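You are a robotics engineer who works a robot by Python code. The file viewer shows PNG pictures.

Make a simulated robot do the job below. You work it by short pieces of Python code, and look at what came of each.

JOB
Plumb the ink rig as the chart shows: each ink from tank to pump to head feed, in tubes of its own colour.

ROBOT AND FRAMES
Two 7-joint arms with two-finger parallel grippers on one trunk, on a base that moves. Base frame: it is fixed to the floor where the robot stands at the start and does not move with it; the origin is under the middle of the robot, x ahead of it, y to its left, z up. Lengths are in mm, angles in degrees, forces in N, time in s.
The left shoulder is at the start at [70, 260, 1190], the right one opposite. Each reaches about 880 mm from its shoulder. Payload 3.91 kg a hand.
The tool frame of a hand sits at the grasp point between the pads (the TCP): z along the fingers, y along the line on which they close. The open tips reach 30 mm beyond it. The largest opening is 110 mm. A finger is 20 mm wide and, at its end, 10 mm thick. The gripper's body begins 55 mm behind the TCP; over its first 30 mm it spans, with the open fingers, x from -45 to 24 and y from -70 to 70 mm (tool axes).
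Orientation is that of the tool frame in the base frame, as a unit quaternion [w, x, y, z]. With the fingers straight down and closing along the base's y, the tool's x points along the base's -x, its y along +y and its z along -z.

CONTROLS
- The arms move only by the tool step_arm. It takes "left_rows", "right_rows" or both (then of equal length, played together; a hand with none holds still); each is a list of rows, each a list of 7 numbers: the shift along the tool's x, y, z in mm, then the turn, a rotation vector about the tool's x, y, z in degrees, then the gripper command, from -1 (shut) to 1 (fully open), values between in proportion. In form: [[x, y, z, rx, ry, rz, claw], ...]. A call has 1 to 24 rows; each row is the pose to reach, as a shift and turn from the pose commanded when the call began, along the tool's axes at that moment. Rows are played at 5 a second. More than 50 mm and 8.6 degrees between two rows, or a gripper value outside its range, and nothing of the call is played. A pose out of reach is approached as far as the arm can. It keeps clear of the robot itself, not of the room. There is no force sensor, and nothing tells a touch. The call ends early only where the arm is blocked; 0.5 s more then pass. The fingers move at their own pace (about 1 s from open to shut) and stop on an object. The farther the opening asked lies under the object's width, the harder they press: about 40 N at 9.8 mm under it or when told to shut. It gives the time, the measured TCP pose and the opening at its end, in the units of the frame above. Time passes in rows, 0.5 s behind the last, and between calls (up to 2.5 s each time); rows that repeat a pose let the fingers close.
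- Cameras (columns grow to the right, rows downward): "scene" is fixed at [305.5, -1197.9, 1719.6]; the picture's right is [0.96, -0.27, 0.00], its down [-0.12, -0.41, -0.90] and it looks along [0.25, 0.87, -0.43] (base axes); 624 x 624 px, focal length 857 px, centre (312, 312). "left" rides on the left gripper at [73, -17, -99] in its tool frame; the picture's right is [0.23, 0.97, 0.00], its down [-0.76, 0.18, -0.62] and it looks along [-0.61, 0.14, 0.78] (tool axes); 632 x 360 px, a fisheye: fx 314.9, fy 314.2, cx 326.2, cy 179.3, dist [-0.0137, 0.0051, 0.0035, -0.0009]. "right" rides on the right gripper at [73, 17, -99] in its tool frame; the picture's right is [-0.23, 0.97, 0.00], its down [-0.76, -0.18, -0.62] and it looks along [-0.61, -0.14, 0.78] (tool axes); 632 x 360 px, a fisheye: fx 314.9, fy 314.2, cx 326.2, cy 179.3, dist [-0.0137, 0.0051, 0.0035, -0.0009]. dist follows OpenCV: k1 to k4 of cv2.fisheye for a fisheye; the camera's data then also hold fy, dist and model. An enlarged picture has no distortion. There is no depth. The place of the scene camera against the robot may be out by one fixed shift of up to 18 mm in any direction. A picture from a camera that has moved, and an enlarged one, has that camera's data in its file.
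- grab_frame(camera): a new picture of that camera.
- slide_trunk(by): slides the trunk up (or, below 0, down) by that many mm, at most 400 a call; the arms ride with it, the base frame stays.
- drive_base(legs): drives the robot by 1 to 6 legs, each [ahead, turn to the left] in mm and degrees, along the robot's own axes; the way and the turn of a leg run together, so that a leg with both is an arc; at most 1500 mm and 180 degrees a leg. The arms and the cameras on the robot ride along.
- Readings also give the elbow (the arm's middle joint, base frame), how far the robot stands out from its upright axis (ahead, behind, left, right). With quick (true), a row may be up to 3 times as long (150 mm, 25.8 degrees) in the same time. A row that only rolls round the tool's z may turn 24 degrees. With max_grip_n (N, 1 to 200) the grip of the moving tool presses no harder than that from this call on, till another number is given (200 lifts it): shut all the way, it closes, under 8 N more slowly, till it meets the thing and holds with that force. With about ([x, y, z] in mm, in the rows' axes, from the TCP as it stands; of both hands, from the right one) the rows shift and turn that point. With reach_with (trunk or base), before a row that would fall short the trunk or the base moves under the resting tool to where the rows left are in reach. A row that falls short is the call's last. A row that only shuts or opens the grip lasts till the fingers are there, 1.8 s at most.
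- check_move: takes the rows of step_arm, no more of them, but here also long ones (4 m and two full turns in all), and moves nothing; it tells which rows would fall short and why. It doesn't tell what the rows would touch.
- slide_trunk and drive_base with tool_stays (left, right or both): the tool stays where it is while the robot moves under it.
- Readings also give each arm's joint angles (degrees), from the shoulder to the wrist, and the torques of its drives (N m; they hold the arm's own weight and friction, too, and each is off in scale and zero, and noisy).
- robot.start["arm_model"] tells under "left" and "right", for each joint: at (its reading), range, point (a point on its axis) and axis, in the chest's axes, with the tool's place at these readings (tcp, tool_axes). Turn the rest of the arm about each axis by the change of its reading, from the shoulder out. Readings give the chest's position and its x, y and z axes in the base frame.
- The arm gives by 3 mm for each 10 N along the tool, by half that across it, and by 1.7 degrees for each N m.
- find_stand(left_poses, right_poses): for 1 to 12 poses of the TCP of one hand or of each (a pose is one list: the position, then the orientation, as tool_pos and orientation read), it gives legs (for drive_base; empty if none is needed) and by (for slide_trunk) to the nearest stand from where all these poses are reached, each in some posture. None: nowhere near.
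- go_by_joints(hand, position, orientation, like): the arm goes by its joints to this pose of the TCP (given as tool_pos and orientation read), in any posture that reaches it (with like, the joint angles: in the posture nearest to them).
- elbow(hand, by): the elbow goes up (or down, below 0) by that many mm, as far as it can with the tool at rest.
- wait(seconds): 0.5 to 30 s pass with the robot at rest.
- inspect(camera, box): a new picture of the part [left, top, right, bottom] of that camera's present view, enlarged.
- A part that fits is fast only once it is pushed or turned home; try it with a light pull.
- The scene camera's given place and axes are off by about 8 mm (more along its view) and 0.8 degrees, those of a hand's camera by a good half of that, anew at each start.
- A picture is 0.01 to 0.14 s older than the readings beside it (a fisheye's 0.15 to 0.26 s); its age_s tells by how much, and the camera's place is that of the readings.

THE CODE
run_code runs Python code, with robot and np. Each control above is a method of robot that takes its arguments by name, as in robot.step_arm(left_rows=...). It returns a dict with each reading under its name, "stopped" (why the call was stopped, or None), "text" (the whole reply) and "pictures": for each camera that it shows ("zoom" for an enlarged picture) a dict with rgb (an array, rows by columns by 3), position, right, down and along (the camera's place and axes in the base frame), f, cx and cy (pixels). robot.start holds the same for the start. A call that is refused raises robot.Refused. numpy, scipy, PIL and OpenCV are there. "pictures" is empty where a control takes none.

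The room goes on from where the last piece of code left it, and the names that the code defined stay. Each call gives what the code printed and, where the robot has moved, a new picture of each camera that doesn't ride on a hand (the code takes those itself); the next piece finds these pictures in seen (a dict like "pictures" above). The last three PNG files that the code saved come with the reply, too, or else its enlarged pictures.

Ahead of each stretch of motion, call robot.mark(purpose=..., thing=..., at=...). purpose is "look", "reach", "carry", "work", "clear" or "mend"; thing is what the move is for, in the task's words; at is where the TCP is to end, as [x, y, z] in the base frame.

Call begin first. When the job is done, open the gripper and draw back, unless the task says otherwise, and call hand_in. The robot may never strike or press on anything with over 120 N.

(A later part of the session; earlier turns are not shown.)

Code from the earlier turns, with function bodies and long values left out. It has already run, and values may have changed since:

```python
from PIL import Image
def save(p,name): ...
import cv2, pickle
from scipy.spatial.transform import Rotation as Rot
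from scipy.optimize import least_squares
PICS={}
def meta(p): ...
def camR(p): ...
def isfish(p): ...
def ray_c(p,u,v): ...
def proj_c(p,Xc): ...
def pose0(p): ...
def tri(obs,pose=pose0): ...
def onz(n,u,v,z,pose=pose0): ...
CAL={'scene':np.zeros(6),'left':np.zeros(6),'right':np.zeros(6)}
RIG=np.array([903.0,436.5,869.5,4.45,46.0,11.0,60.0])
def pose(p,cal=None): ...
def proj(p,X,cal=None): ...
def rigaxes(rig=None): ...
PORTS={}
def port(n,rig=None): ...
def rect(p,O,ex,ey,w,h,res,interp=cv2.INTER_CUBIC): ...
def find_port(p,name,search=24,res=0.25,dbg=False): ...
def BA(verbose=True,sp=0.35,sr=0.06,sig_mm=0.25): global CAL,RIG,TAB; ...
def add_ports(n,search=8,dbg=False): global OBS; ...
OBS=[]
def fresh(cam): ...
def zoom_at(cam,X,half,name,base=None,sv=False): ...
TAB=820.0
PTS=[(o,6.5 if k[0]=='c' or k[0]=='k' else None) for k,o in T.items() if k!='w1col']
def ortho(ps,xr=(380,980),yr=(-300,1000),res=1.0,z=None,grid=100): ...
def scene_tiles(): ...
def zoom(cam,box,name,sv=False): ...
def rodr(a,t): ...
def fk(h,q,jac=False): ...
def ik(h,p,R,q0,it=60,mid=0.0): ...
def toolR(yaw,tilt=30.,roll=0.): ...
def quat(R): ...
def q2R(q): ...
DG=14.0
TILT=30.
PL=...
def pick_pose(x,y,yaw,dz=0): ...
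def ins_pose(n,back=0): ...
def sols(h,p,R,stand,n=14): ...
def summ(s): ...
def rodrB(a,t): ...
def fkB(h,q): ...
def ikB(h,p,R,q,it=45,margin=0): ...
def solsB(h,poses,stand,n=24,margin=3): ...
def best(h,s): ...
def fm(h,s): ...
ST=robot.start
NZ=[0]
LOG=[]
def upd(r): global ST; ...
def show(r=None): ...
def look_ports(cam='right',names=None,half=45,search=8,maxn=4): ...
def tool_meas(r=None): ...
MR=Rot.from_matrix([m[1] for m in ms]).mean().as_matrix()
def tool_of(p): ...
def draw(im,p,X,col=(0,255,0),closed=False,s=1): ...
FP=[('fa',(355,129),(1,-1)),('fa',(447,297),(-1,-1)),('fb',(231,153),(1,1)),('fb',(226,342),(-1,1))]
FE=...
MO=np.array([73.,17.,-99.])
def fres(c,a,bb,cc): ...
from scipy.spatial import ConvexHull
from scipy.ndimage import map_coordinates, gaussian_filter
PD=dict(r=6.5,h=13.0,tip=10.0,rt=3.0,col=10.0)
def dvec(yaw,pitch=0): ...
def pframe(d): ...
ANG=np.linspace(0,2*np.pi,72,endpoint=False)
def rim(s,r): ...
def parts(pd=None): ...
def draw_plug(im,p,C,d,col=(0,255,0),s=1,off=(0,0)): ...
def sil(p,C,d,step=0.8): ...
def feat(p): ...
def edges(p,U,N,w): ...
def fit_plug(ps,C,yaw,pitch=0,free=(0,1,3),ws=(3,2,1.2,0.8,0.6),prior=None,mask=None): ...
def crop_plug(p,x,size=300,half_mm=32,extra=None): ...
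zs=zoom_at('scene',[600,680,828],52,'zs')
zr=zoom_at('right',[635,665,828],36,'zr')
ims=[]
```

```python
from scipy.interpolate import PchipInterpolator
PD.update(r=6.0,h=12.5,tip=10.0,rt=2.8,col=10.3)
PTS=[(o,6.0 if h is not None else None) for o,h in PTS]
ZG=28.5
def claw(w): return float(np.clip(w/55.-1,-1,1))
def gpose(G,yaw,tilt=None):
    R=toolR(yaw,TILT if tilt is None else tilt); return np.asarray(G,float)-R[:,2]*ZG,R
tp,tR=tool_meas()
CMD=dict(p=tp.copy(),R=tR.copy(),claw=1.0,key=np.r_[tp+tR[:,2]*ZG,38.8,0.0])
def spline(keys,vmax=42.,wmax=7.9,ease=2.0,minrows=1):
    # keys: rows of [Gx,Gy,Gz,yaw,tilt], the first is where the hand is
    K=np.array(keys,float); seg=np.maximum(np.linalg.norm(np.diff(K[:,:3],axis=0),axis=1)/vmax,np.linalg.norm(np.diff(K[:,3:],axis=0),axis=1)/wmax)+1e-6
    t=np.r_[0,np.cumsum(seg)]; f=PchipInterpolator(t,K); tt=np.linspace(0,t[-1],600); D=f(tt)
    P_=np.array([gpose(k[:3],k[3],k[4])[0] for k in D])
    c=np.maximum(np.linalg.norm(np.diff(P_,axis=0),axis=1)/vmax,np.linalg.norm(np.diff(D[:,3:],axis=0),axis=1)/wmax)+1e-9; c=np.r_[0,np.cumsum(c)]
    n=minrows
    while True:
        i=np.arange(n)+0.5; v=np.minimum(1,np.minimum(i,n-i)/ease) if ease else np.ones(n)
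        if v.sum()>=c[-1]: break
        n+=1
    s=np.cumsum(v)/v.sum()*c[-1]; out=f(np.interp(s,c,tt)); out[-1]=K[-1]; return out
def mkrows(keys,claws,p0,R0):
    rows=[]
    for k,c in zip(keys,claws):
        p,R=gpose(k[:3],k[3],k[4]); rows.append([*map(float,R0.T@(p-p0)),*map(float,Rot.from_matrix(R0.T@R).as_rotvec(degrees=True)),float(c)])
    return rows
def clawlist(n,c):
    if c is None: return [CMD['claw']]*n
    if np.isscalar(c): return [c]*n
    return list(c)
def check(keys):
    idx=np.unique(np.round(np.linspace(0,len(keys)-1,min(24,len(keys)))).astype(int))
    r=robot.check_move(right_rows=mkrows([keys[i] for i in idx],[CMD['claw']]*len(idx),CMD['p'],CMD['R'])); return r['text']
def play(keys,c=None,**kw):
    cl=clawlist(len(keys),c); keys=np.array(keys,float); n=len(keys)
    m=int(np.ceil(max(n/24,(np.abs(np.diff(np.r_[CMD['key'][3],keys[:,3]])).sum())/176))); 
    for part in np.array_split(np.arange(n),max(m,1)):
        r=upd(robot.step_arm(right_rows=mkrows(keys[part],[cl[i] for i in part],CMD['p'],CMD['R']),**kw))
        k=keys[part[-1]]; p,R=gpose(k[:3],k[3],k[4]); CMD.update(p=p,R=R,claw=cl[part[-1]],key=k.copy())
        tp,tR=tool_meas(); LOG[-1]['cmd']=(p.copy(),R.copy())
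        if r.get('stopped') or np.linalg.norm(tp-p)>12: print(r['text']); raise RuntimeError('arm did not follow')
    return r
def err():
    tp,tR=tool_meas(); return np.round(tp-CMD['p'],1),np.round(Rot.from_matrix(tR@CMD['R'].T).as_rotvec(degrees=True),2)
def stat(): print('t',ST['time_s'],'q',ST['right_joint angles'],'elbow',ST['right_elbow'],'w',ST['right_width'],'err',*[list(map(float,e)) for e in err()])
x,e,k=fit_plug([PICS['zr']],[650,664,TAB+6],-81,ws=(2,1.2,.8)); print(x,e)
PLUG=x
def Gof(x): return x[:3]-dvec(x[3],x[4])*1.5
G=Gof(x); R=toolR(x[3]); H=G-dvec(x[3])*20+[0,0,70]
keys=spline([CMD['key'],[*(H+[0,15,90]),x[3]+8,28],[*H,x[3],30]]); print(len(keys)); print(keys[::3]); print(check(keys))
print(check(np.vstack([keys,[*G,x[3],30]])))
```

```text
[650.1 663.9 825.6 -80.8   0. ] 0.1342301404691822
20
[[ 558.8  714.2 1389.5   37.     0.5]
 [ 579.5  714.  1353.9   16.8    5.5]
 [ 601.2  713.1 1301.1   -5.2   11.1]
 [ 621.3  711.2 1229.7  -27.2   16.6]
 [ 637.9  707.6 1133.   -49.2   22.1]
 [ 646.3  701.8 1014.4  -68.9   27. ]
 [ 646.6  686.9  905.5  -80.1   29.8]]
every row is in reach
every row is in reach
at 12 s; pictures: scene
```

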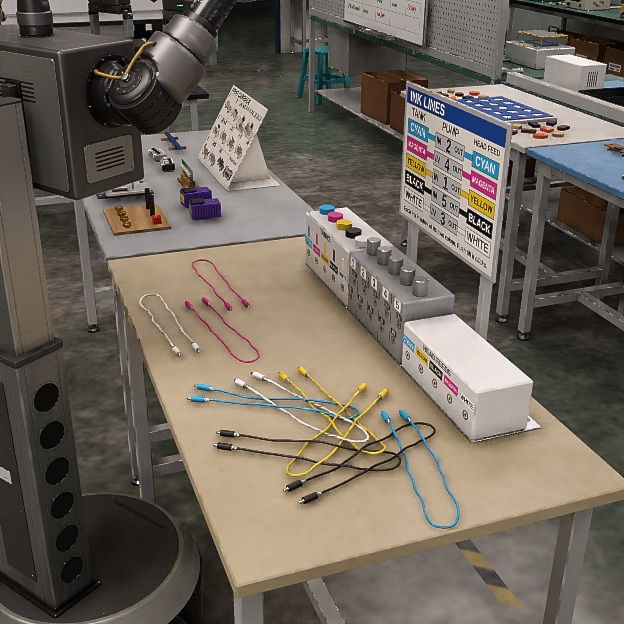

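```python
def tcp_at(G,yaw): return [float(v) for v in np.round(gpose(G,yaw)[0],1)]
robot.mark(purpose='reach',thing='magenta tube, first plug',at=tcp_at(G,x[3]))
play(keys,np.linspace(1,claw(28),len(keys))); stat()
b,g=look_ports(); print(g); save(b,'a.png')
p=zoom_at('right',x[:3],50,'h1',b,True)
```

```text
t 16.9 q [83.5, -7.9, -137.6, 76.5, -70.3, 16.8, -66.8] elbow [668.6, 665.8, 1320.9] w 27.7 err [1.2, 0.8, 0.5] [0.13, 0.29, 0.28]
[('p11', ['I3', 'I4', 'I5', 'HC', 'HY']), ('p12', ['TW', 'I1', 'O1', 'I2']), ('p13', ['TK', 'TW', 'I1']), ('p14', ['O1', 'I2', 'I3', 'I4'])]
at 17 s; pictures: scene, a.png, h1.png
```

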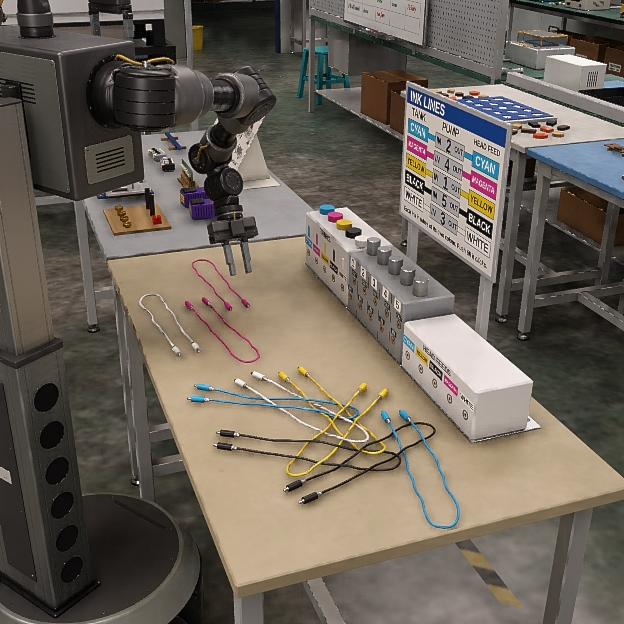

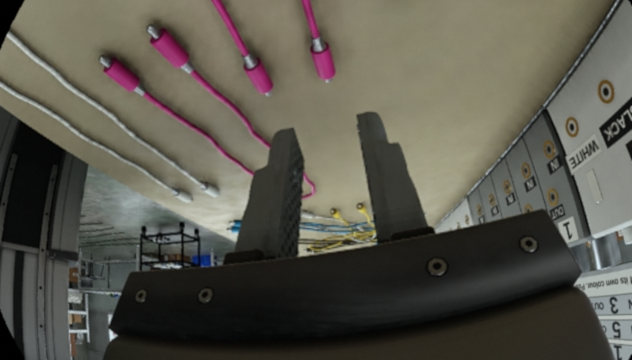

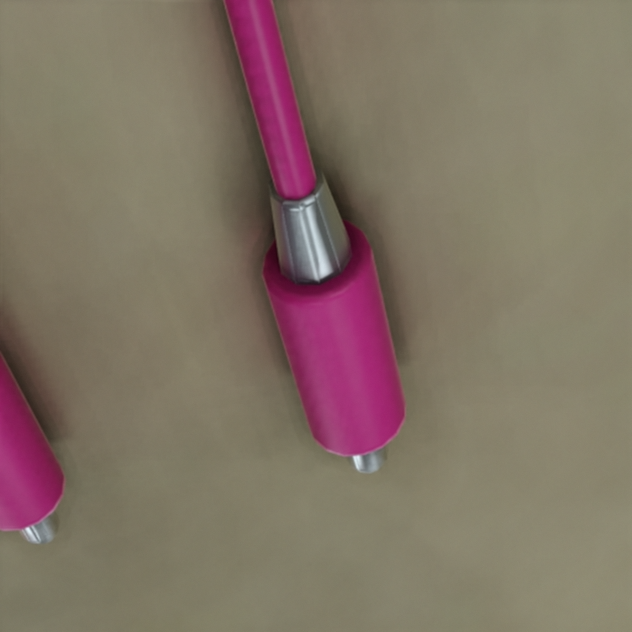

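```python
raw,st,X=BA()
b1=b
def add_plug_pts(names,x0):
    obs=[]
    for n in names:
        p=PICS[n]; x,e,k=fit_plug([p],[x0[0],x0[1],TAB+6],x0[2],ws=(3,2,1.2,.8,.6)); print('  ',n,x,round(e,2),k)
        if e<0.2 and k>40: obs.append((n,*proj(p,x[:3])))
    if len(obs)>1: PTS.append((obs,6.0))
zoom_at('right',[607,657,826],45,'h2',b); zoom_at('right',[562,702,826],45,'h3',b); zoom_at('right',[518,694,826],45,'h4',b)
add_plug_pts(['h1','zr','zs'],(650,664,-81)); add_plug_pts(['h2','zr','zs'],(607,657,-81)); add_plug_pts(['h3','zs'],(561,703,99)); add_plug_pts(['h4','zs'],(518,695,99))
PTS=PTS[-4:]+[(o,None) for o,h in PTS[:-4]]
raw,st,X=BA(); print(X[:4])
with np.printoptions(precision=2): print(st); print(MO+MR@CAL['right'][:3])
p=zoom_at('scene',CMD['key'][:3]-[0,0,20],52,'zs2'); im=np.array(p['rgb']).astype(np.uint8); tp,tR=tool_meas()
for sg in (-1,1):
    w=ST['right_width']/2
    draw(im,p,tp+np.array([[-10,sg*w,-10],[-10,sg*w,30],[-10,sg*(w+10),30],[-10,sg*(w+10),10]])@tR.T)
    draw(im,p,tp+np.array([[-10,sg*w,30],[10,sg*w,30],[10,sg*(w+10),30],[-10,sg*(w+10),30]])@tR.T,col=(255,255,0))
Image.fromarray(im[150:450,160:460]).resize((900,900),Image.BICUBIC).save('t.png')
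```

```text
scene [ 2.39 -0.54 11.5  -0.46 -0.46 -0.68] +- [3.76 3.39 2.18 0.09 0.11 0.19]
left [-0.42 -2.29  1.79 -0.27 -0.01  0.16] +- [0.93 1.68 0.66 0.17 0.1  0.08]
right [-3.15 -2.76 -0.37 -0.25  0.61  0.15] +- [0.26 0.34 0.49 0.04 0.04 0.05]
rig [896.48 434.67 865.13   4.98  46.94  11.01  59.95] +- [0.48 0.49 0.57 0.06 0.09 0.04 0.03] tab 820.87 1.59
rms 0.14479017849450365 max 0.7182897447303507 n 144 cost 20.406460035741233
   h1 [652.  664.7 826.9 -81.3   0. ] 0.08 94
   zr [650.  663.5 826.9 -80.8   0. ] 0.12 92
   zs [651.6 663.2 826.9 -81.6   0. ] 0.1 96
   h2 [608.8 658.  826.9 -81.4   0. ] 0.06 94
   zr [606.5 656.8 826.9 -80.8   0. ] 0.12 91
   zs [608.1 656.6 826.9 -81.6   0. ] 0.1 98
   h3 [561.7 698.5 826.9 103.8   0. ] 0.06 93
   zs [560.5 697.8 826.9 103.4   0. ] 0.08 96
   h4 [518.6 691.4 826.9 104.    0. ] 0.05 71
   zs [517.8 687.5 826.9 103.4   0. ] 0.07 96
scene [ 2.56 -0.91 11.3  -0.47 -0.47 -0.66] +- [3.17 2.62 2.1  0.07 0.09 0.13]
left [-0.44 -2.18  1.77 -0.26 -0.01  0.16] +- [0.92 1.68 0.66 0.17 0.1  0.08]
right [-3.17 -2.75 -0.36 -0.25  0.6   0.15] +- [0.26 0.34 0.49 0.04 0.04 0.05]
rig [896.53 434.59 865.11   4.98  46.95  11.01  59.95] +- [0.47 0.47 0.57 0.06 0.08 0.04 0.03] tab 820.27 0.73
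rms 0.16142203354922827 max 0.9297758641186558 n 154 cost 20.815291123055577
[[651.8 664.1 826.3]
 [608.3 657.4 826.3]
 [561.  698.3 826.3]
 [517.6 691.  826.2]]
[[-0.01 -0.01 -0.03  0.   -0.01 -0.  ]
 [-0.01 -0.31  0.04 -0.04 -0.   -0.06]
 [-0.11  0.02 -0.07 -0.01  0.05  0.05]
 [-0.05  0.02 -0.11 -0.06  0.05  0.04]
 [ 0.36 -0.12 -0.06  0.07 -0.1  -0.03]
 [-0.15  0.41  0.24 -0.02 -0.01 -0.03]]
[ 76.04  14.45 -97.58]
at 17 s; pictures: t.png
```

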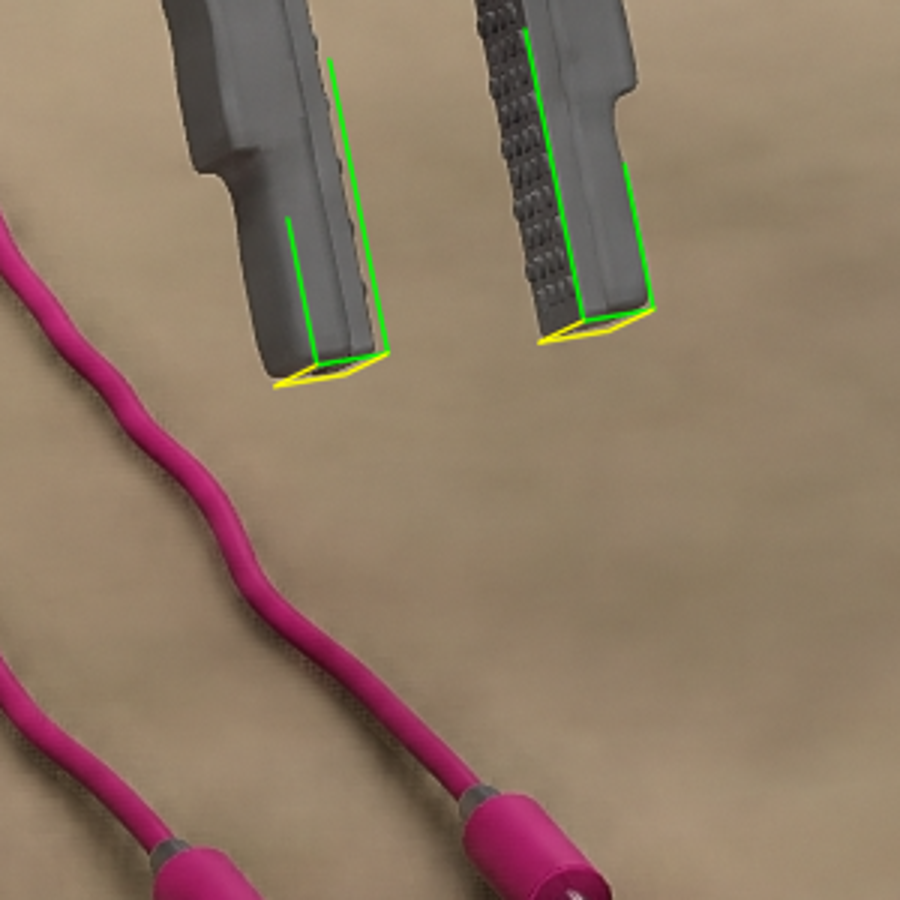

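```python
def avg_tool(p):
    tp,tR=tool_meas(); cp,cR=tool_of(p)
    return (tp+cp)/2,Rot.from_matrix([tR,cR]).mean().as_matrix()
def set_tool(p,tp,tR):
    R=tR@MR; p.update(position=tp+tR@MO,right=R[:,0],down=R[:,1],along=R[:,2])
def refit(p,x,**kw):
    q={k:v for k,v in p.items()}; tp,tR=avg_tool(p); set_tool(q,tp,tR)
    return q,tp,tR
q,tp,tR=refit(PICS['h1'],x); x,e,k=fit_plug([q],[652,664,TAB+6],-81,ws=(2,1.2,.8,.6)); dl=tp-CMD['p']; print(x,e,dl)
def Gof(x): return x[:3]-dvec(x[3],x[4])*1.5+[0,0,0.3]
G=Gof(x)-dl; print(G)
keys=spline([CMD['key'],[*(G+[0,0,20]-dvec(x[3])*2),x[3],30],[*G,x[3],30]],vmax=22,ease=2); print(keys)
play(keys); stat()
b=fresh('right'); save(b,'a.png'); p=zoom_at('right',x[:3],50,'h5',b); q,tp,tR=refit(p,x)
x2,e,k=fit_plug([q],x[:3],x[3],ws=(2,1.2,.8,.6)); print(x2,e,k,tR.T@(x2[:3]-tp),tp-CMD['p'])
zs=zoom_at('scene',x[:3],52,'zs2')
Image.fromarray(np.hstack([crop_plug(q,x2,500,25),crop_plug(zs,x2,500,40)])).save('t.png')
```

```text
[651.9 664.9 826.3 -81.1   0. ] 0.06172210888678114 [1.2 0.4 0.7]
[650.4 666.  825.9]
[[647.1 683.  891.6 -80.8  30. ]
 [648.2 677.3 879.2 -81.   30. ]
 [649.5 671.3 862.  -81.1  30. ]
 [650.1 667.7 844.1 -81.1  30. ]
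 [650.4 666.2 830.5 -81.1  30. ]
 [650.4 666.  825.9 -81.1  30. ]]
t 18.6 q [73.0, -7.6, -139.3, 64.8, -69.2, 12.3, -72.8] elbow [657.5, 651.9, 1259.0] w 27.7 err [1.5, 0.2, 1.2] [0.14, 0.16, 0.18]
[652.5 663.8 826.3 -81.3   0. ] 0.08576871872794968 96 [-2.2  0.4 30.3] [1.3 0.6 0.8]
at 19 s; pictures: scene, a.png, t.png
```

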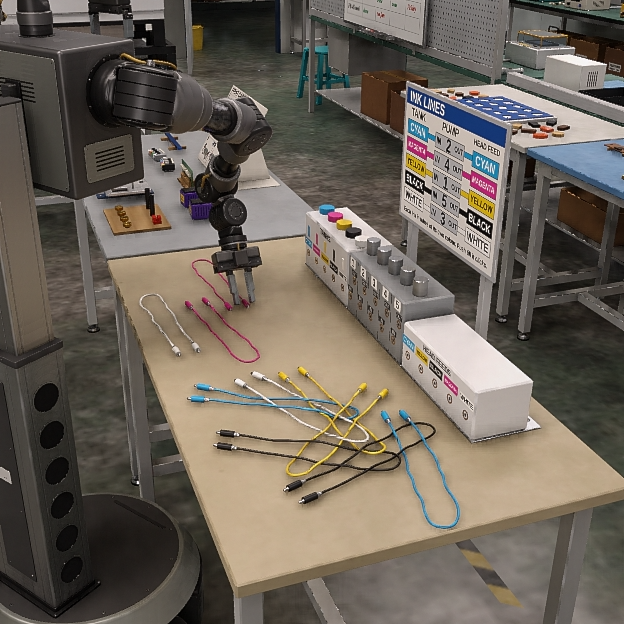

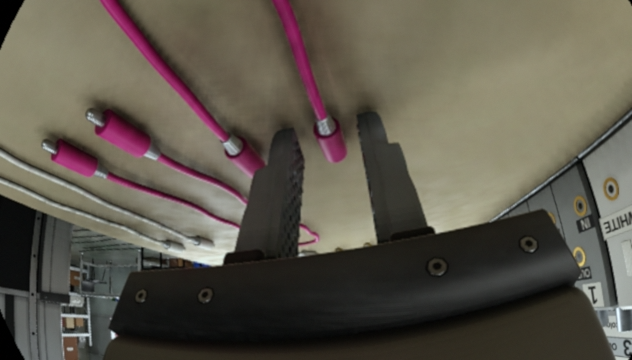

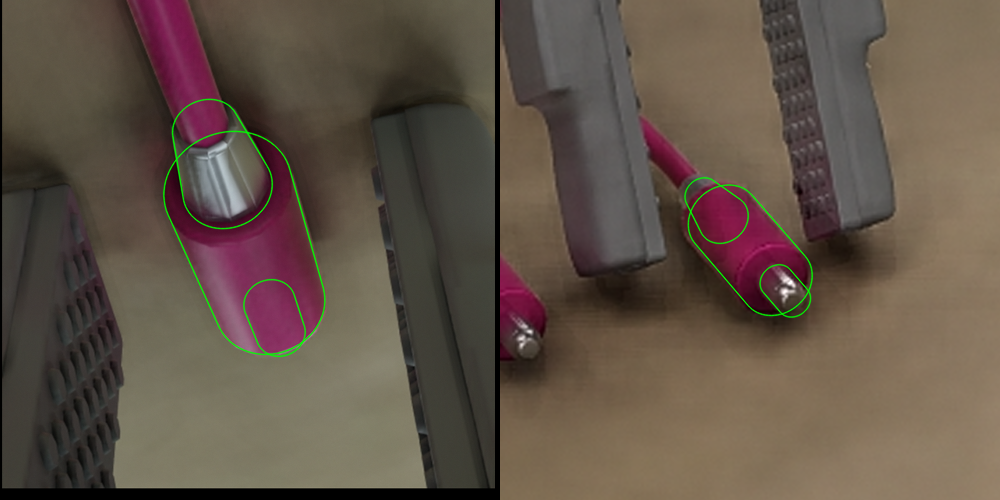

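```python
play([CMD['key']],-1.0); stat()
b=fresh('right'); p=zoom_at('right',x[:3],50,'h6',b,True); zs=zoom_at('scene',x[:3],52,'zs2')
def insG(n,back=0):
    nx,ny,nz=rigaxes(); return port(n)-nx*(DG+back)
k0=CMD['key']; Gi=insG('TM',50)
keys=spline([k0,[*(k0[:3]+[0,-5,45]),k0[3]-3,30],[660,670,930,-170,30],[700,730,925,-280,30],[*(Gi+[-25,-4,12]),RIG[3]-360+6,30],[*Gi,RIG[3]-360,30]],vmax=35); print(len(keys)); print(check(keys))
q,tp,tR=refit(p,x)
Image.fromarray(np.hstack([crop_plug(q,x2,500,25),crop_plug(zs,x2,500,40)])).save('t.png')
```

```text
t 19.4 q [73.1, -7.6, -139.3, 64.8, -69.2, 12.2, -72.7] elbow [657.5, 651.9, 1259.0] w 10.6 err [1.4, 0.6, 1.2] [0.14, 0.16, 0.18]
38
right hand would fall short: row 16, 17, 18, 19, 20, 21 (row 16: joint 3, 7 at its end (1 is at the shoulder); short by 2.0 mm and 59.0 degrees; another posture of the arm reaches the last pose; with reach_with the robot looks for a place from which the rows are in reach)
at 19 s; pictures: scene, h6.png, t.png
```

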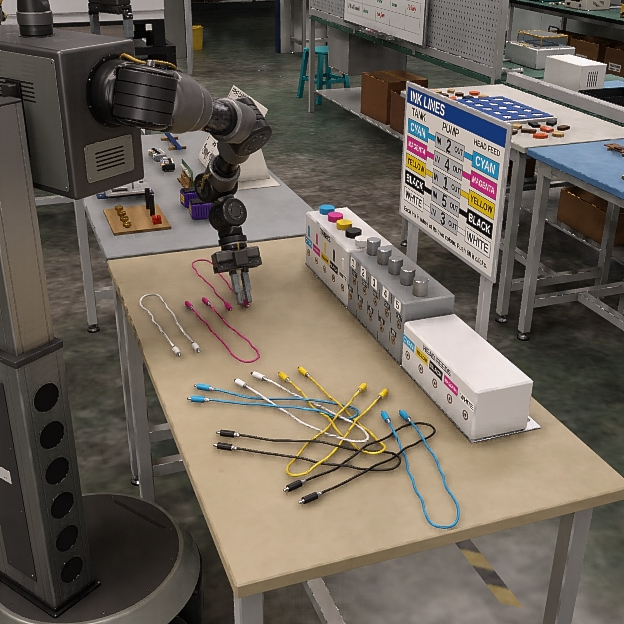

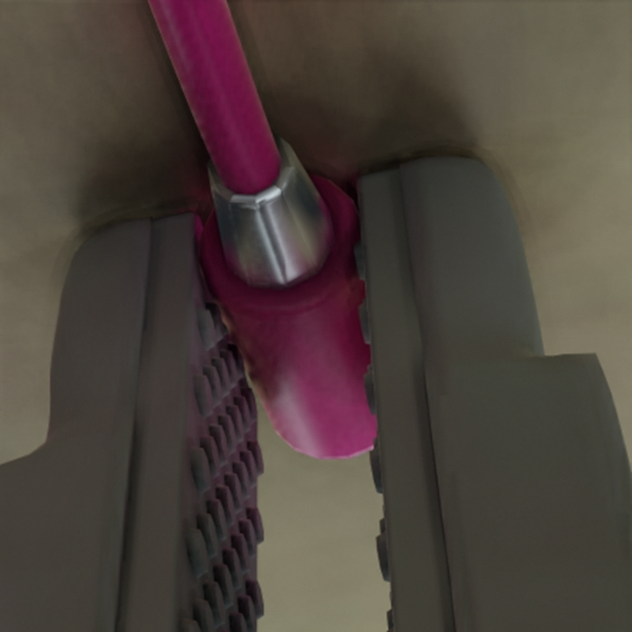

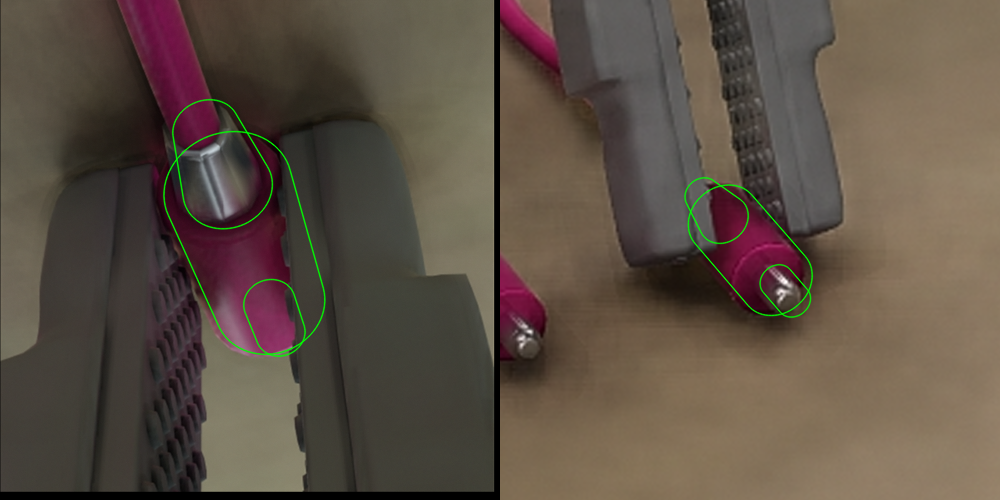

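```python
def stand():
    c=np.array(ST['chest position']); ax=np.array(ST['chest axes']); return (c[0],c[1],np.degrees(np.arctan2(ax[0][1],ax[0][0])),c[2])
STAND=(210.6,540.3,38.85,1390.0); print(stand())
def fkw(q,st=None):
    x,y,hd,z=st or STAND; B=rodr(np.array([0,0,1.]),np.radians(hd)); c=np.array([x,y,z]); p,R,Ps=fk('right',q); return B@p+c,B@R,Ps@B.T+c
def keyof(q):
    p,R,Ps=fkw(q); G=p+R[:,2]*ZG; d=R@np.array([-np.cos(np.radians(TILT)),0,np.sin(np.radians(TILT))])
    return np.r_[G,np.degrees(np.arctan2(d[1],d[0])),np.degrees(np.arcsin(d[2])),np.degrees(np.arcsin(R[2,1]))]
print(keyof(ST['right_joint angles']),CMD['key'])
res=solsB('right',[gpose(k[:3],k[3],k[4]) for k in keys[::3]]+[gpose(keys[-1][:3],keys[-1][3])],STAND,n=120,margin=0)
for k,s in zip(list(keys[::3])+[keys[-1]],res):
    s=sorted([t for t in s if t[0][2]<30],key=lambda t:t[0][2]); J=np.array([t[0] for t in s])
    pick=[s[i] for i in np.unique(np.abs(J[:,2][None]-np.arange(-147,30,20)[:,None]).argmin(1))]
    print(k[:4],' '.join('(%d,%d,%d)'%(q[2],q[4],q[6]) for q,e in pick))
```

```text
(np.float64(210.7), np.float64(539.5), np.float64(38.79760275441159), np.float64(1389.4))
[650.8 667.2 827.4 -81.1  -0.1  -0. ] [650.4 666.  825.9 -81.1  30. ]
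[650.4 664.9 834.5 -81.5] (-146,-61,-66) (-126,-79,-77) (-119,-83,-80)
[651.2 661.6 896.8 -97.4] (-146,-55,-49) (-124,-79,-61) (-119,-83,-63)
[ 653.4  663.7  916.4 -120.9] (-146,-48,-30) (-128,-69,-42) (-113,-83,-48)
[ 656.3  666.3  926.2 -144.4] (-146,-38,-9) (-126,-62,-21) (-106,-81,-30) (-102,-83,-32)
[ 659.6  669.6  930.  -167.9] (-146,-27,12) (-127,-50,0) (-107,-68,-7) (-88,-83,-13)
[ 664.4  676.1  929.8 -191.3] (-147,-18,32) (-126,-39,23) (-106,-56,15) (-88,-71,9) (-70,-83,4)
[ 671.   687.5  929.2 -214.8] (-146,-11,52) (-129,-27,45) (-106,-45,37) (-87,-59,32) (-66,-73,27) (-51,-83,23)
[ 679.6  701.9  928.1 -238.3] (-146,-5,71) (-128,-21,65) (-108,-35,59) (-88,-48,54) (-66,-62,49) (-44,-77,44) (-36,-83,42)
[ 690.3  717.8  926.5 -261.8] (-146,-3,92) (-127,-19,86) (-107,-32,80) (-88,-43,75) (-68,-54,70) (-47,-68,65) (-27,-82,60) (-6,65,-113) (17,18,-93)
[ 703.1  733.5  924.2 -285.3] (-145,-9,120) (-126,-22,112) (-107,-34,105) (-86,-45,98) (-66,-55,92) (-47,-66,86) (-27,-78,79) (-12,77,-100) (12,8,-59)
[ 719.8  751.5  914.4 -308.8] (-146,-24,159) (-126,-36,147) (-105,-46,137) (-87,-54,128) (-67,-61,118) (-46,-68,105) (-27,-71,90) (-5,70,-81) (-2,71,-85)
[ 746.7  770.7  895.5 -332.2] (-146,-40,-165) (-137,-46,-171) (-107,-60,169) (-90,-66,159) (-68,-70,144) (-46,-64,119) (-22,70,-38) (-6,67,-53) (-6,67,-53)
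[ 793.8  786.3  868.8 -353.4] (-146,-47,-151) (-123,-58,-167) (-116,-61,-171) (-86,-66,167) (-65,-63,148) (-46,-15,89) (-26,66,-5) (-5,65,-24) (-2,65,-26)
[ 801.6  787.4  865.1 -355. ] (-146,-47,-151) (-127,-56,-165) (-117,-60,-171) (-87,-65,167) (-67,-62,148) (-47,-11,87) (-27,63,0) (-7,65,-19) (-1,64,-23)
at 19 s; pictures: none, as the robot has not moved
```

```python
def tolocal(p,R,st=None):
    x,y,hd,z=st or STAND; B=rodr(np.array([0,0,1.]),np.radians(hd)); return B.T@(p-np.array([x,y,z])),B.T@R
def ikw(key,q0):
    p,R=tolocal(*gpose(key[:3],key[3],key[4])); q,ok,Ps=ikB('right',p[None],R[None],np.array(q0,float)[None],it=60); return q[0],bool(ok[0])
def family(key,n=200,margin=2):
    s=solsB('right',[gpose(key[:3],key[3],key[4])],STAND,n=n,margin=margin)[0]; return sorted([t for t in s if t[0][2]<40],key=lambda t:t[0][2])
def showfam(key):
    s=family(key); J=np.array([t[0] for t in s])
    for i in np.unique(np.abs(J[:,2][None]-np.arange(-147,30,12)[:,None]).argmin(1)): print('  ',np.round(s[i][0]).astype(int),np.round(s[i][1]).astype(int))
    return s
def preview(qa,qb,n=12):
    for t in np.linspace(0,1,n):
        q=np.array(qa)*(1-t)+np.array(qb)*t; p,R,Ps=fkw(q); print('  ',keyof(q),'cam',p+R@[81,17,-109],'wrist',Ps[5])
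kl=np.r_[k0[:3]+[0,-5,80],k0[3]-15,30]; ql,ok=ikw(kl,ST['right_joint angles']); print(ql,ok)
ke=np.r_[insG('TM',70)+[0,0,25],RIG[3],30]; s=showfam(ke)
qe=min(s,key=lambda t:abs(t[0][2]+55)+abs(t[0][6]-125))[0]; print(qe); preview(ql,qe)
```

```text
[  81.5    0.8 -129.2   77.7  -75.2   16.   -58.8] True
   [  86   -4 -145   78  -51  -20 -147] [ 692  650 1338]
   [  83    1 -135   76  -57  -25 -154] [ 707  629 1319]
   [  78    5 -123   75  -64  -32 -161] [ 719  606 1293]
   [  72    9 -110   73  -69  -40 -168] [ 724  583 1263]
   [  71    9 -107   73  -70  -42 -170] [ 724  579 1257]
   [ 54  12 -73  70 -78 -65 170] [ 703  536 1179]
   [ 48  12 -61  70 -77 -73 160] [ 687  525 1152]
   [ 30  11 -51  82  16 -89  64] [ 617  473 1073]
   [ 34  11 -42  79 -45 -88 115] [ 639  485 1092]
   [ 25 -14 -23  70  77 -61 -19] [ 502  578 1074]
   [ 25 -19 -14  71  76 -54 -25] [ 481  595 1080]
   [ 25 -21 -11  71  75 -52 -27] [ 475  600 1083]
[ 36.   10.8 -43.   76.9 -54.8 -86.6 125.3]
   [650.4 661.  905.9 -96.1   0.   -0. ] cam [682.2 797.2 984.5] wrist [ 662.1  769.6 1095.1]
   [ 622.8  703.4  883.4 -110.1   -9.4    4.1] cam [676.1 816.  984.5] wrist [ 636.4  780.5 1087.4]
   [ 599.7  747.2  870.4 -127.3  -18.4    4. ] cam [673.3 825.1 989.9] wrist [ 615.4  790.6 1084. ]
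   [ 584.2  790.   866.2 -148.6  -25.2    0. ] cam [671.8 823.4 996.5] wrist [ 599.8  799.5 1084. ]
   [ 579.   828.9  869.  -173.5  -27.9   -6.2] cam [ 668.6  812.5 1001.1] wrist [ 590.1  807.1 1086.1]
   [585.5 861.2 876.2 160.1 -26.1 -12.4] cam [ 660.9  796.3 1002.1] wrist [ 586.5  812.8 1089.3]
   [603.6 883.7 885.1 134.1 -20.8 -16.5] cam [648.  780.3 999.5] wrist [ 588.9  816.2 1092.4]
   [632.  894.  893.1 108.9 -14.1 -17.3] cam [631.9 769.5 994.5] wrist [ 597.1  816.5 1094.5]
   [667.9 889.9 898.3  83.6  -8.1 -14.7] cam [617.4 767.3 988.6] wrist [ 610.5  813.3 1094.7]
   [707.7 870.4 899.4  57.9  -3.7 -10. ] cam [610.8 773.3 982.7] wrist [ 628.3  805.9 1092.4]
   [747.  835.3 896.4  31.6  -1.3  -4.7] cam [617.9 783.5 976.4] wrist [ 649.4  793.7 1087.4]
   [781.6 785.7 890.1   5.    0.   -0. ] cam [641.8 790.5 968.7] wrist [ 672.8  776.1 1079.3]
at 19 s; pictures: none, as the robot has not moved
```

```python
k0=CMD['key']; Gi=insG('TM',45)
keys=spline([k0,[*(k0[:3]+[3,0,35]),k0[3]+5,30],[730,745,895,-30,30],[*Gi,RIG[3],30]],vmax=32); print(len(keys)); print(check(keys))
print(check(np.vstack([keys,[*insG('TM',-6),RIG[3],30]])))
for n in ['TM','I4']:
    for bk in [45,-5]:
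        s=family(np.r_[insG(n,bk),RIG[3],30],margin=0); print(n,bk,np.round(s[0][0]),[np.round(t[0][[2,6]]) for t in s if t[0][6]<-100][-1])
print(keys)
```

```text
14
every row is in reach
every row is in reach
TM 45 [  82.   -4. -147.   69.  -47.  -17. -153.] [-119. -172.]
TM -5 [  81.   -1. -147.   60.  -44.  -12. -162.] [-133. -172.]
Traceback (most recent call last):
  File "code31", line 7, in <module>
    s=family(np.r_[insG(n,bk),RIG[3],30],margin=0); print(n,bk,np.round(s[0][0]),[np.round(t[0][[2,6]]) for t in s if t[0][6]<-100][-1])
                                                                                 ~~~~~~~~~~~~~~~~~~~~~~~~~~~~~~~~~~~~~~~~~~~~~~~~~~^^^^
IndexError: list index out of range
at 19 s; pictures: scene
```

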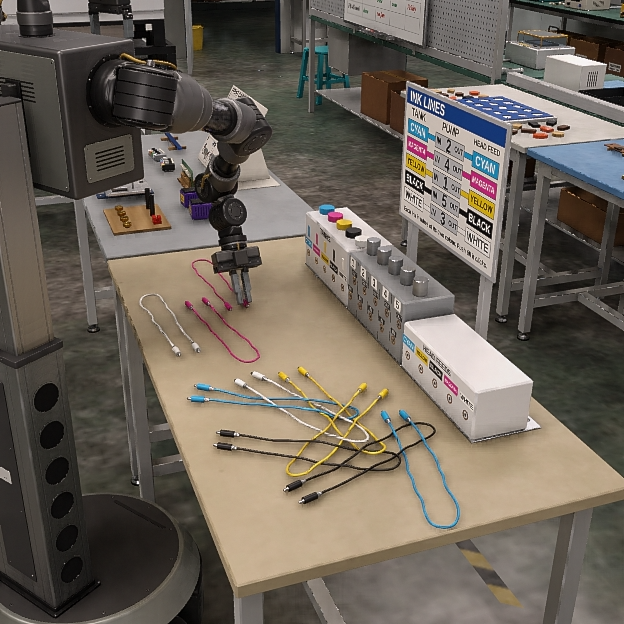

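```python
Gi=insG('TM',35)-dl
keys=spline([k0,[*(k0[:3]+[3,0,35]),k0[3]+5,30],[735,750,890,-28,30],[*Gi,RIG[3],30]],vmax=30); print(len(keys),check(keys))
robot.mark(purpose='carry',thing='magenta tube to magenta tank',at=tcp_at(insG('TM'),RIG[3]))
play(keys); stat()
b,g=look_ports(maxn=3); print(g); save(b,'a.png')
p=zoom_at('right',CMD['key'][:3]+dl+[10,0,0],50,'h7',b,True); zs=zoom_at('scene',port('TM')-[30,0,0],52,'zs2',sv=True)
```

```text
14 every row is in reach
t 22.6 q [79.3, 1.7, -135.7, 67.1, -52.3, -22.9, -162.4] elbow [708.7, 619.4, 1294.9] w 10.6 err [2.3, -0.7, 2.1] [-0.24, -0.31, -0.06]
[('p15', ['TW', 'I1', 'O1', 'I2']), ('p16', ['O1', 'I2', 'O2', 'I3', 'O3', 'I4', 'O4', 'I5']), ('p17', ['TC'])]
at 23 s; pictures: scene, a.png, h7.png, zs2.png
```

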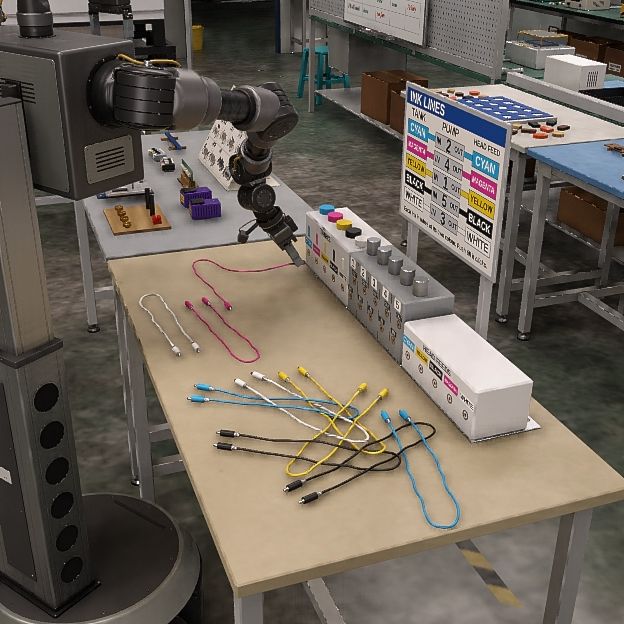

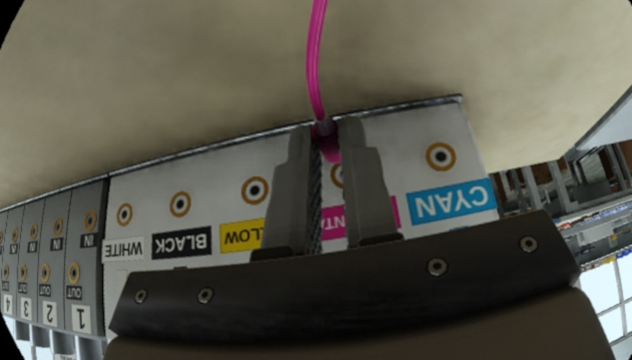

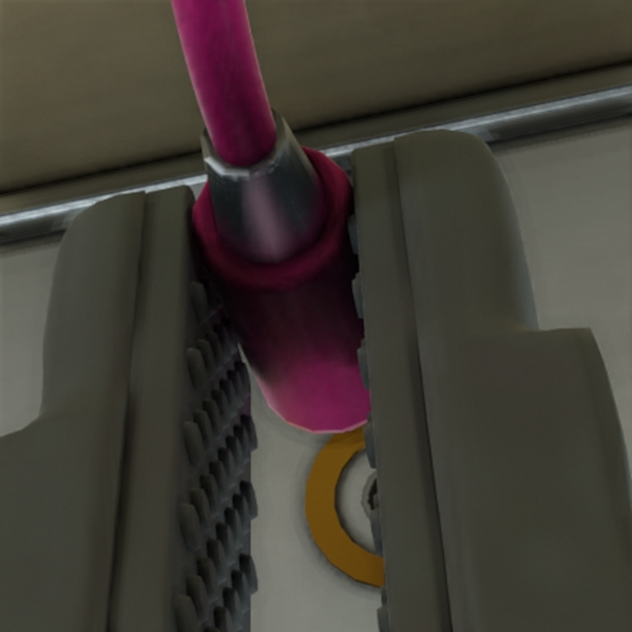

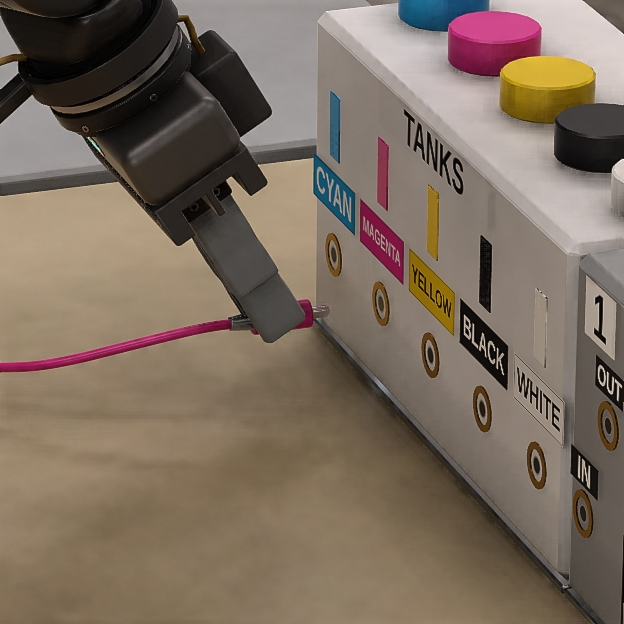

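```python
def port_zooms(target,base=None,n=5):
    base=base or fresh('right'); H,W=base['rgb'].shape[:2]; o,R=pose(base); names=[]; done=set()
    cand=sorted([k for k in PORTS if k!=target],key=lambda k:np.linalg.norm(port(k)-port(target)))
    for k in cand:
        if len(names)>=n: break
        uv=proj(base,port(k)); v=(port(k)-o)@R
        if k in done or not(v[2]>0.4*np.linalg.norm(v) and 5<uv[0]<W-5 and 5<uv[1]<255): continue
        NZ[0]+=1; nm='p%d'%NZ[0]; zoom_at('right',port(k),44,nm,base); g=add_ports(nm,5)
        if g: names.append(nm); done|=set(g)
    return base,names
def localize(base,names):
    tp,tR=avg_tool(base); ob=[(PICS[n],k,ray_c(PICS[n],*uv)) for n,k,uv in OBS if n in names]; c=CAL['right']; Rc=Rot.from_rotvec(np.radians(c[3:])).as_matrix()
    def f(x):
        R1=Rot.from_rotvec(np.radians(x[3:])).as_matrix()@tR; R=R1@MR; o=tp+x[:3]+R1@MO+R@c[:3]; R=R@Rc; r=[]
        for p,k,d in ob:
            v=(port(k)-o)@R; r+=list((v-d*(v@d))/np.hypot(0.1,np.linalg.norm(v)*0.0004))
        return np.r_[r,x[:3]/0.5,x[3:]/0.12]
    s=least_squares(f,np.zeros(6),loss='soft_l1',f_scale=1.5)
    return tp+s.x[:3],Rot.from_rotvec(np.radians(s.x[3:])).as_matrix()@tR,s.x,sorted({k for p,k,d in ob}),float(np.abs(s.fun[:-6]).max()) if ob else 0
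def finger_mask(tp,tR,w):
    def m(p,S,U,x):
        Xw=x[:3]+S@pframe(dvec(x[3],x[4])).T; o=pose(p)[0]; a=(Xw-tp)@tR; bb=(o-tp)@tR; dirs=(bb-a); dirs/=np.linalg.norm(dirs,axis=1)[:,None]
        Q=a[:,None]+np.linspace(0,90,181)[None,:,None]*dirs[:,None]; ay=np.abs(Q[...,1])
        hit=(np.abs(Q[...,0])<10.6)&(Q[...,2]<30.6)&(ay>w/2-0.6)&(ay<w/2+np.where(Q[...,2]>11,11,17))
        return ~hit.any(1)
    return m
def inhand(tp,tR,ps,x0=None):
    d0=tR@np.array([-np.cos(np.radians(TILT)),0,np.sin(np.radians(TILT))]); C0=tp+tR@np.array([-1.6,0,29.7])
    yaw=np.degrees(np.arctan2(d0[1],d0[0])); pit=np.degrees(np.arcsin(d0[2]))
    def prior(z):
        c=(z[:3]-C0)@tR; d=dvec(z[3],z[4])@tR
        return np.array([c[1]/0.3,np.degrees(d[1])/0.5,c[0]/3,c[2]/2,(z[4]-pit)/5])*0.4
    x=np.r_[C0,yaw,pit] if x0 is None else x0
    return fit_plug(ps,x[:3],x[3],x[4],free=(0,1,2,3,4),ws=(1.8,1.3,1.0,0.7,0.5),prior=prior,mask=finger_mask(tp,tR,ST['right_width']))
def rigc(v): return np.array(rigaxes())@v
def measure(target,pic=True,useS=True):
    base,names=port_zooms(target); tp,tR,dx,ks,mx=localize(base,names)
    p=zoom_at('right',tp+tR@[-1,0,29],42,'hand',base); set_tool(p,tp,tR); zs=zoom_at('scene',tp+tR@[-1,0,29],52,'side')
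    xh,e1,k1=inhand(tp,tR,[p]); x,e2,k2=inhand(tp,tR,[p,zs],xh) if useS else (xh,e1,k1)
    with np.printoptions(precision=2):
        print('ports',ks,'max',round(mx,1),'corr',dx,'tool-cmd',tp-CMD['p'])
        for nm,xx,e,k in [('hand',xh,e1,k1),('both',x,e2,k2)]:
            d=dvec(xx[3],xx[4]); print(nm,'C in tool',(xx[:3]-tp)@tR,'yaw',round((xx[3]-RIG[3]+180)%360-180,2),'pitch',round(xx[4],2),'tip-port',rigc(xx[:3]+d*22.5-port(target)),round(e,2),k)
    if pic: Image.fromarray(np.hstack([crop_plug(p,x,400,17),crop_plug(zs,x,400,45)])).save('t.png')
    return x,tp,tR,xh
base,names=port_zooms('TM'); raw,st,X=BA()
x,tp,tR,xh=measure('TM')
```

```text
scene [ 3.02 -1.01 11.52 -0.46 -0.48 -0.69] +- [3.02 2.6  2.01 0.07 0.09 0.13]
left [-0.21 -1.96  1.62 -0.26  0.01  0.14] +- [0.92 1.6  0.64 0.16 0.1  0.08]
right [-3.33 -2.66 -0.49 -0.25  0.64  0.15] +- [0.25 0.33 0.42 0.04 0.04 0.04]
rig [896.48 435.06 865.34   5.01  46.96  11.01  59.95] +- [0.4  0.41 0.49 0.05 0.06 0.03 0.03] tab 820.4 0.71
rms 0.15052372532313285 max 0.9081565370090808 n 179 cost 24.595010743868336
ports ['I1', 'I2', 'I3', 'I4', 'O1', 'O2', 'O3', 'TC', 'TK', 'TW', 'TY'] max 0.4 corr [-0.67 -0.26 -0.24  0.11  0.05  0.06] tool-cmd [ 0.82 -0.62  1.9 ]
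hand C in tool [-1.86 -0.17 29.37] yaw 0.04 pitch -0.37 tip-port [-24.67  -1.58   1.11] 0.04 19
both C in tool [-2.32 -0.15 29.97] yaw 0.02 pitch -0.06 tip-port [-23.97  -1.57   0.94] 0.07 58
at 23 s; pictures: t.png
```

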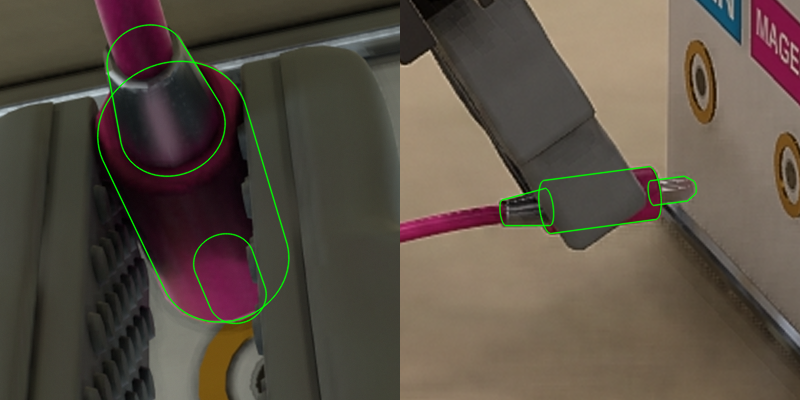

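```python
def rigv(a): return np.array(rigaxes()).T@np.array(a,float)
def tipoff(x,target): return rigc(x[:3]+dvec(x[3],x[4])*22.5-port(target))
off=tipoff(x,'TM'); K0=CMD['key'].copy()
def at_depth(dep,K0=None,off_=None):
    k=(globals()['K0'] if K0 is None else K0).copy(); o=off if off_ is None else off_
    k[:3]+=rigv([dep-o[0],-o[1],-o[2]]); return k
def line(k1,step):
    k0=CMD['key']; n=max(1,int(np.ceil(np.linalg.norm(k1[:3]-k0[:3])/step))); return [k0+(k1-k0)*(i+1)/n for i in range(n)]
play([at_depth(-16),at_depth(-8),at_depth(-2)]); stat()
x,tp,tR,xh=measure('TM'); print(ST['right_joint torques'])
```

```text
t 23.9 q [78.7, 1.6, -136.6, 62.5, -50.1, -20.2, -165.7] elbow [706.6, 618.5, 1292.4] w 10.6 err [0.9, -1.7, 0.8] [-0.21, -0.31, -0.17]
ports ['I1', 'I2', 'I3', 'I4', 'O1', 'O2', 'O3', 'TC', 'TK', 'TW', 'TY'] max 0.7 corr [-1.74  0.95  0.18  0.11  0.05  0.14] tool-cmd [-2.   -0.13  0.41]
hand C in tool [-1.92 -0.22 29.42] yaw -0.03 pitch -0.11 tip-port [-5.39  0.63 -1.24] 0.04 20
both C in tool [-2.37 -0.45 30.29] yaw -0.15 pitch 0.39 tip-port [-4.57  0.36 -1.56] 0.09 57
[22.66, -1.08, 5.06, -2.33, -0.2, -0.17, -0.29]
at 24 s; pictures: scene, t.png
```

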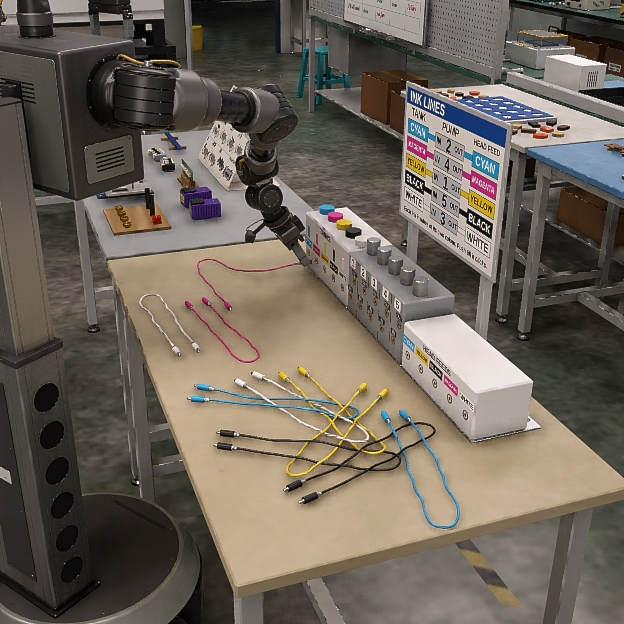

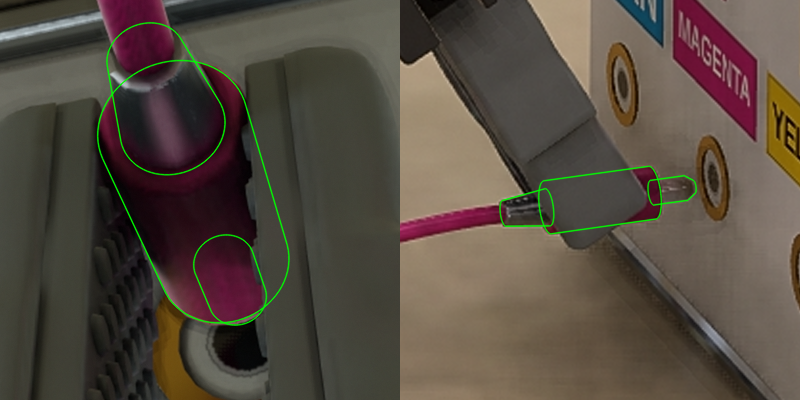

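```python
r=robot.grab_frame(camera='right'); print(r['text']); print(r.keys(), r['pictures']['right']['age_s'])
x,tp,tR,xh=measure('TM',pic=False)
upd(robot.wait(seconds=0.5)); stat()
x,tp,tR,xh=measure('TM')
```

```text
taken
dict_keys(['stopped', 'text', 'taken', 'pictures']) 0.182
ports ['I1', 'I2', 'I3', 'I4', 'O1', 'O2', 'O3', 'TC', 'TK', 'TW', 'TY'] max 0.7 corr [-1.74  0.95  0.18  0.11  0.05  0.14] tool-cmd [-2.   -0.13  0.41]
hand C in tool [-1.8  -0.42 29.47] yaw -0.03 pitch 0.23 tip-port [-5.46  0.43 -1.2 ] 0.05 19
both C in tool [-2.36 -0.46 30.29] yaw -0.16 pitch 0.39 tip-port [-4.57  0.35 -1.57] 0.08 57
t 24.5 q [78.7, 1.6, -136.6, 62.4, -50.1, -20.2, -165.8] elbow [706.6, 618.5, 1292.4] w 10.6 err [0.8, -1.6, 0.3] [-0.21, -0.31, -0.17]
ports ['I1', 'I2', 'I3', 'I4', 'O1', 'O2', 'O3', 'TC', 'TK', 'TW', 'TY'] max 0.7 corr [-1.52  0.95  0.01  0.12  0.05  0.12] tool-cmd [-1.88 -0.03 -0.05]
hand C in tool [-1.78 -0.45 29.49] yaw -0.05 pitch 0.2 tip-port [-5.34  0.48 -1.71] 0.04 19
both C in tool [-2.39 -0.15 30.04] yaw -0.04 pitch 0.07 tip-port [-4.54  0.79 -1.93] 0.07 58
at 25 s; pictures: scene, t.png
```

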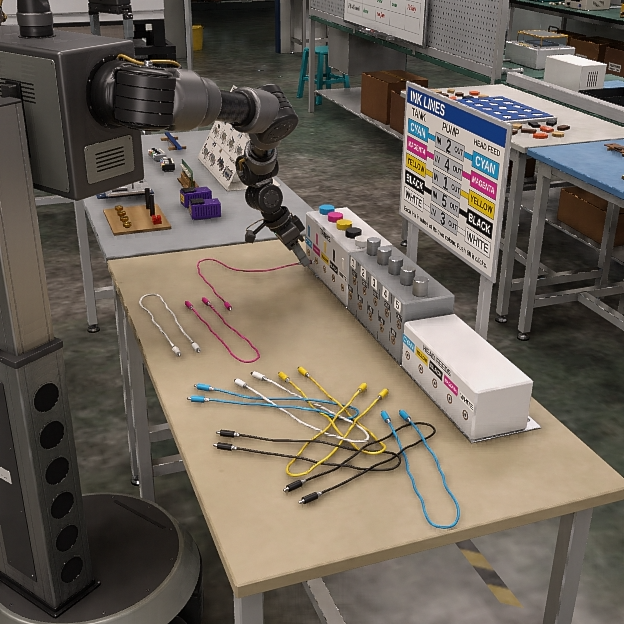

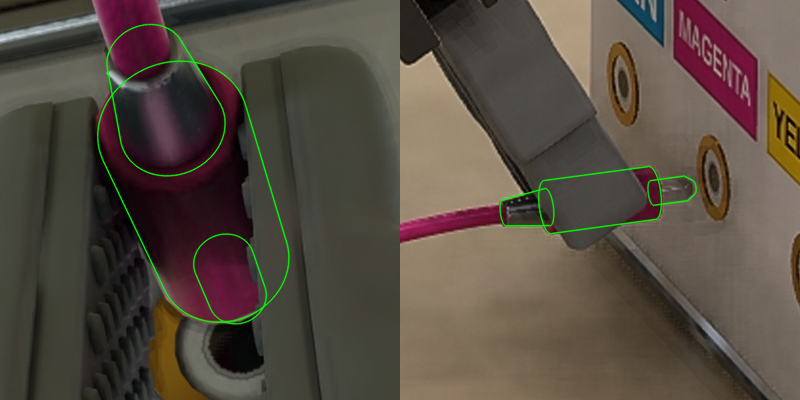

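```python
off=tipoff(x,'TM'); K0=CMD['key'].copy(); print(off)
play([at_depth(-3),at_depth(-1)]); stat()
x,tp,tR,xh=measure('TM'); print(ST['right_joint torques'])
```

```text
[-4.5  0.8 -1.9]
t 25.3 q [79.0, 1.9, -136.6, 62.6, -49.9, -20.1, -166.0] elbow [708.8, 619.1, 1294.7] w 10.6 err [-1.6, -2.2, 0.7] [-0.13, -0.3, -0.03]
ports ['I1', 'I2', 'I3', 'I4', 'O1', 'O2', 'O3', 'TC', 'TK', 'TW', 'TY'] max 0.4 corr [-1.58  0.85 -0.56  0.09  0.06  0.03] tool-cmd [-2.53 -0.81 -0.15]
hand C in tool [-1.8  -0.45 29.48] yaw -0.03 pitch 0.31 tip-port [-2.51 -0.99  0.19] 0.04 19
both C in tool [-2.48 -0.29 30.29] yaw -0.07 pitch 0.29 tip-port [-1.52 -0.85 -0.18] 0.08 57
[24.12, 0.2, 5.19, -2.02, -0.35, -0.25, -0.25]
at 25 s; pictures: scene, t.png
```

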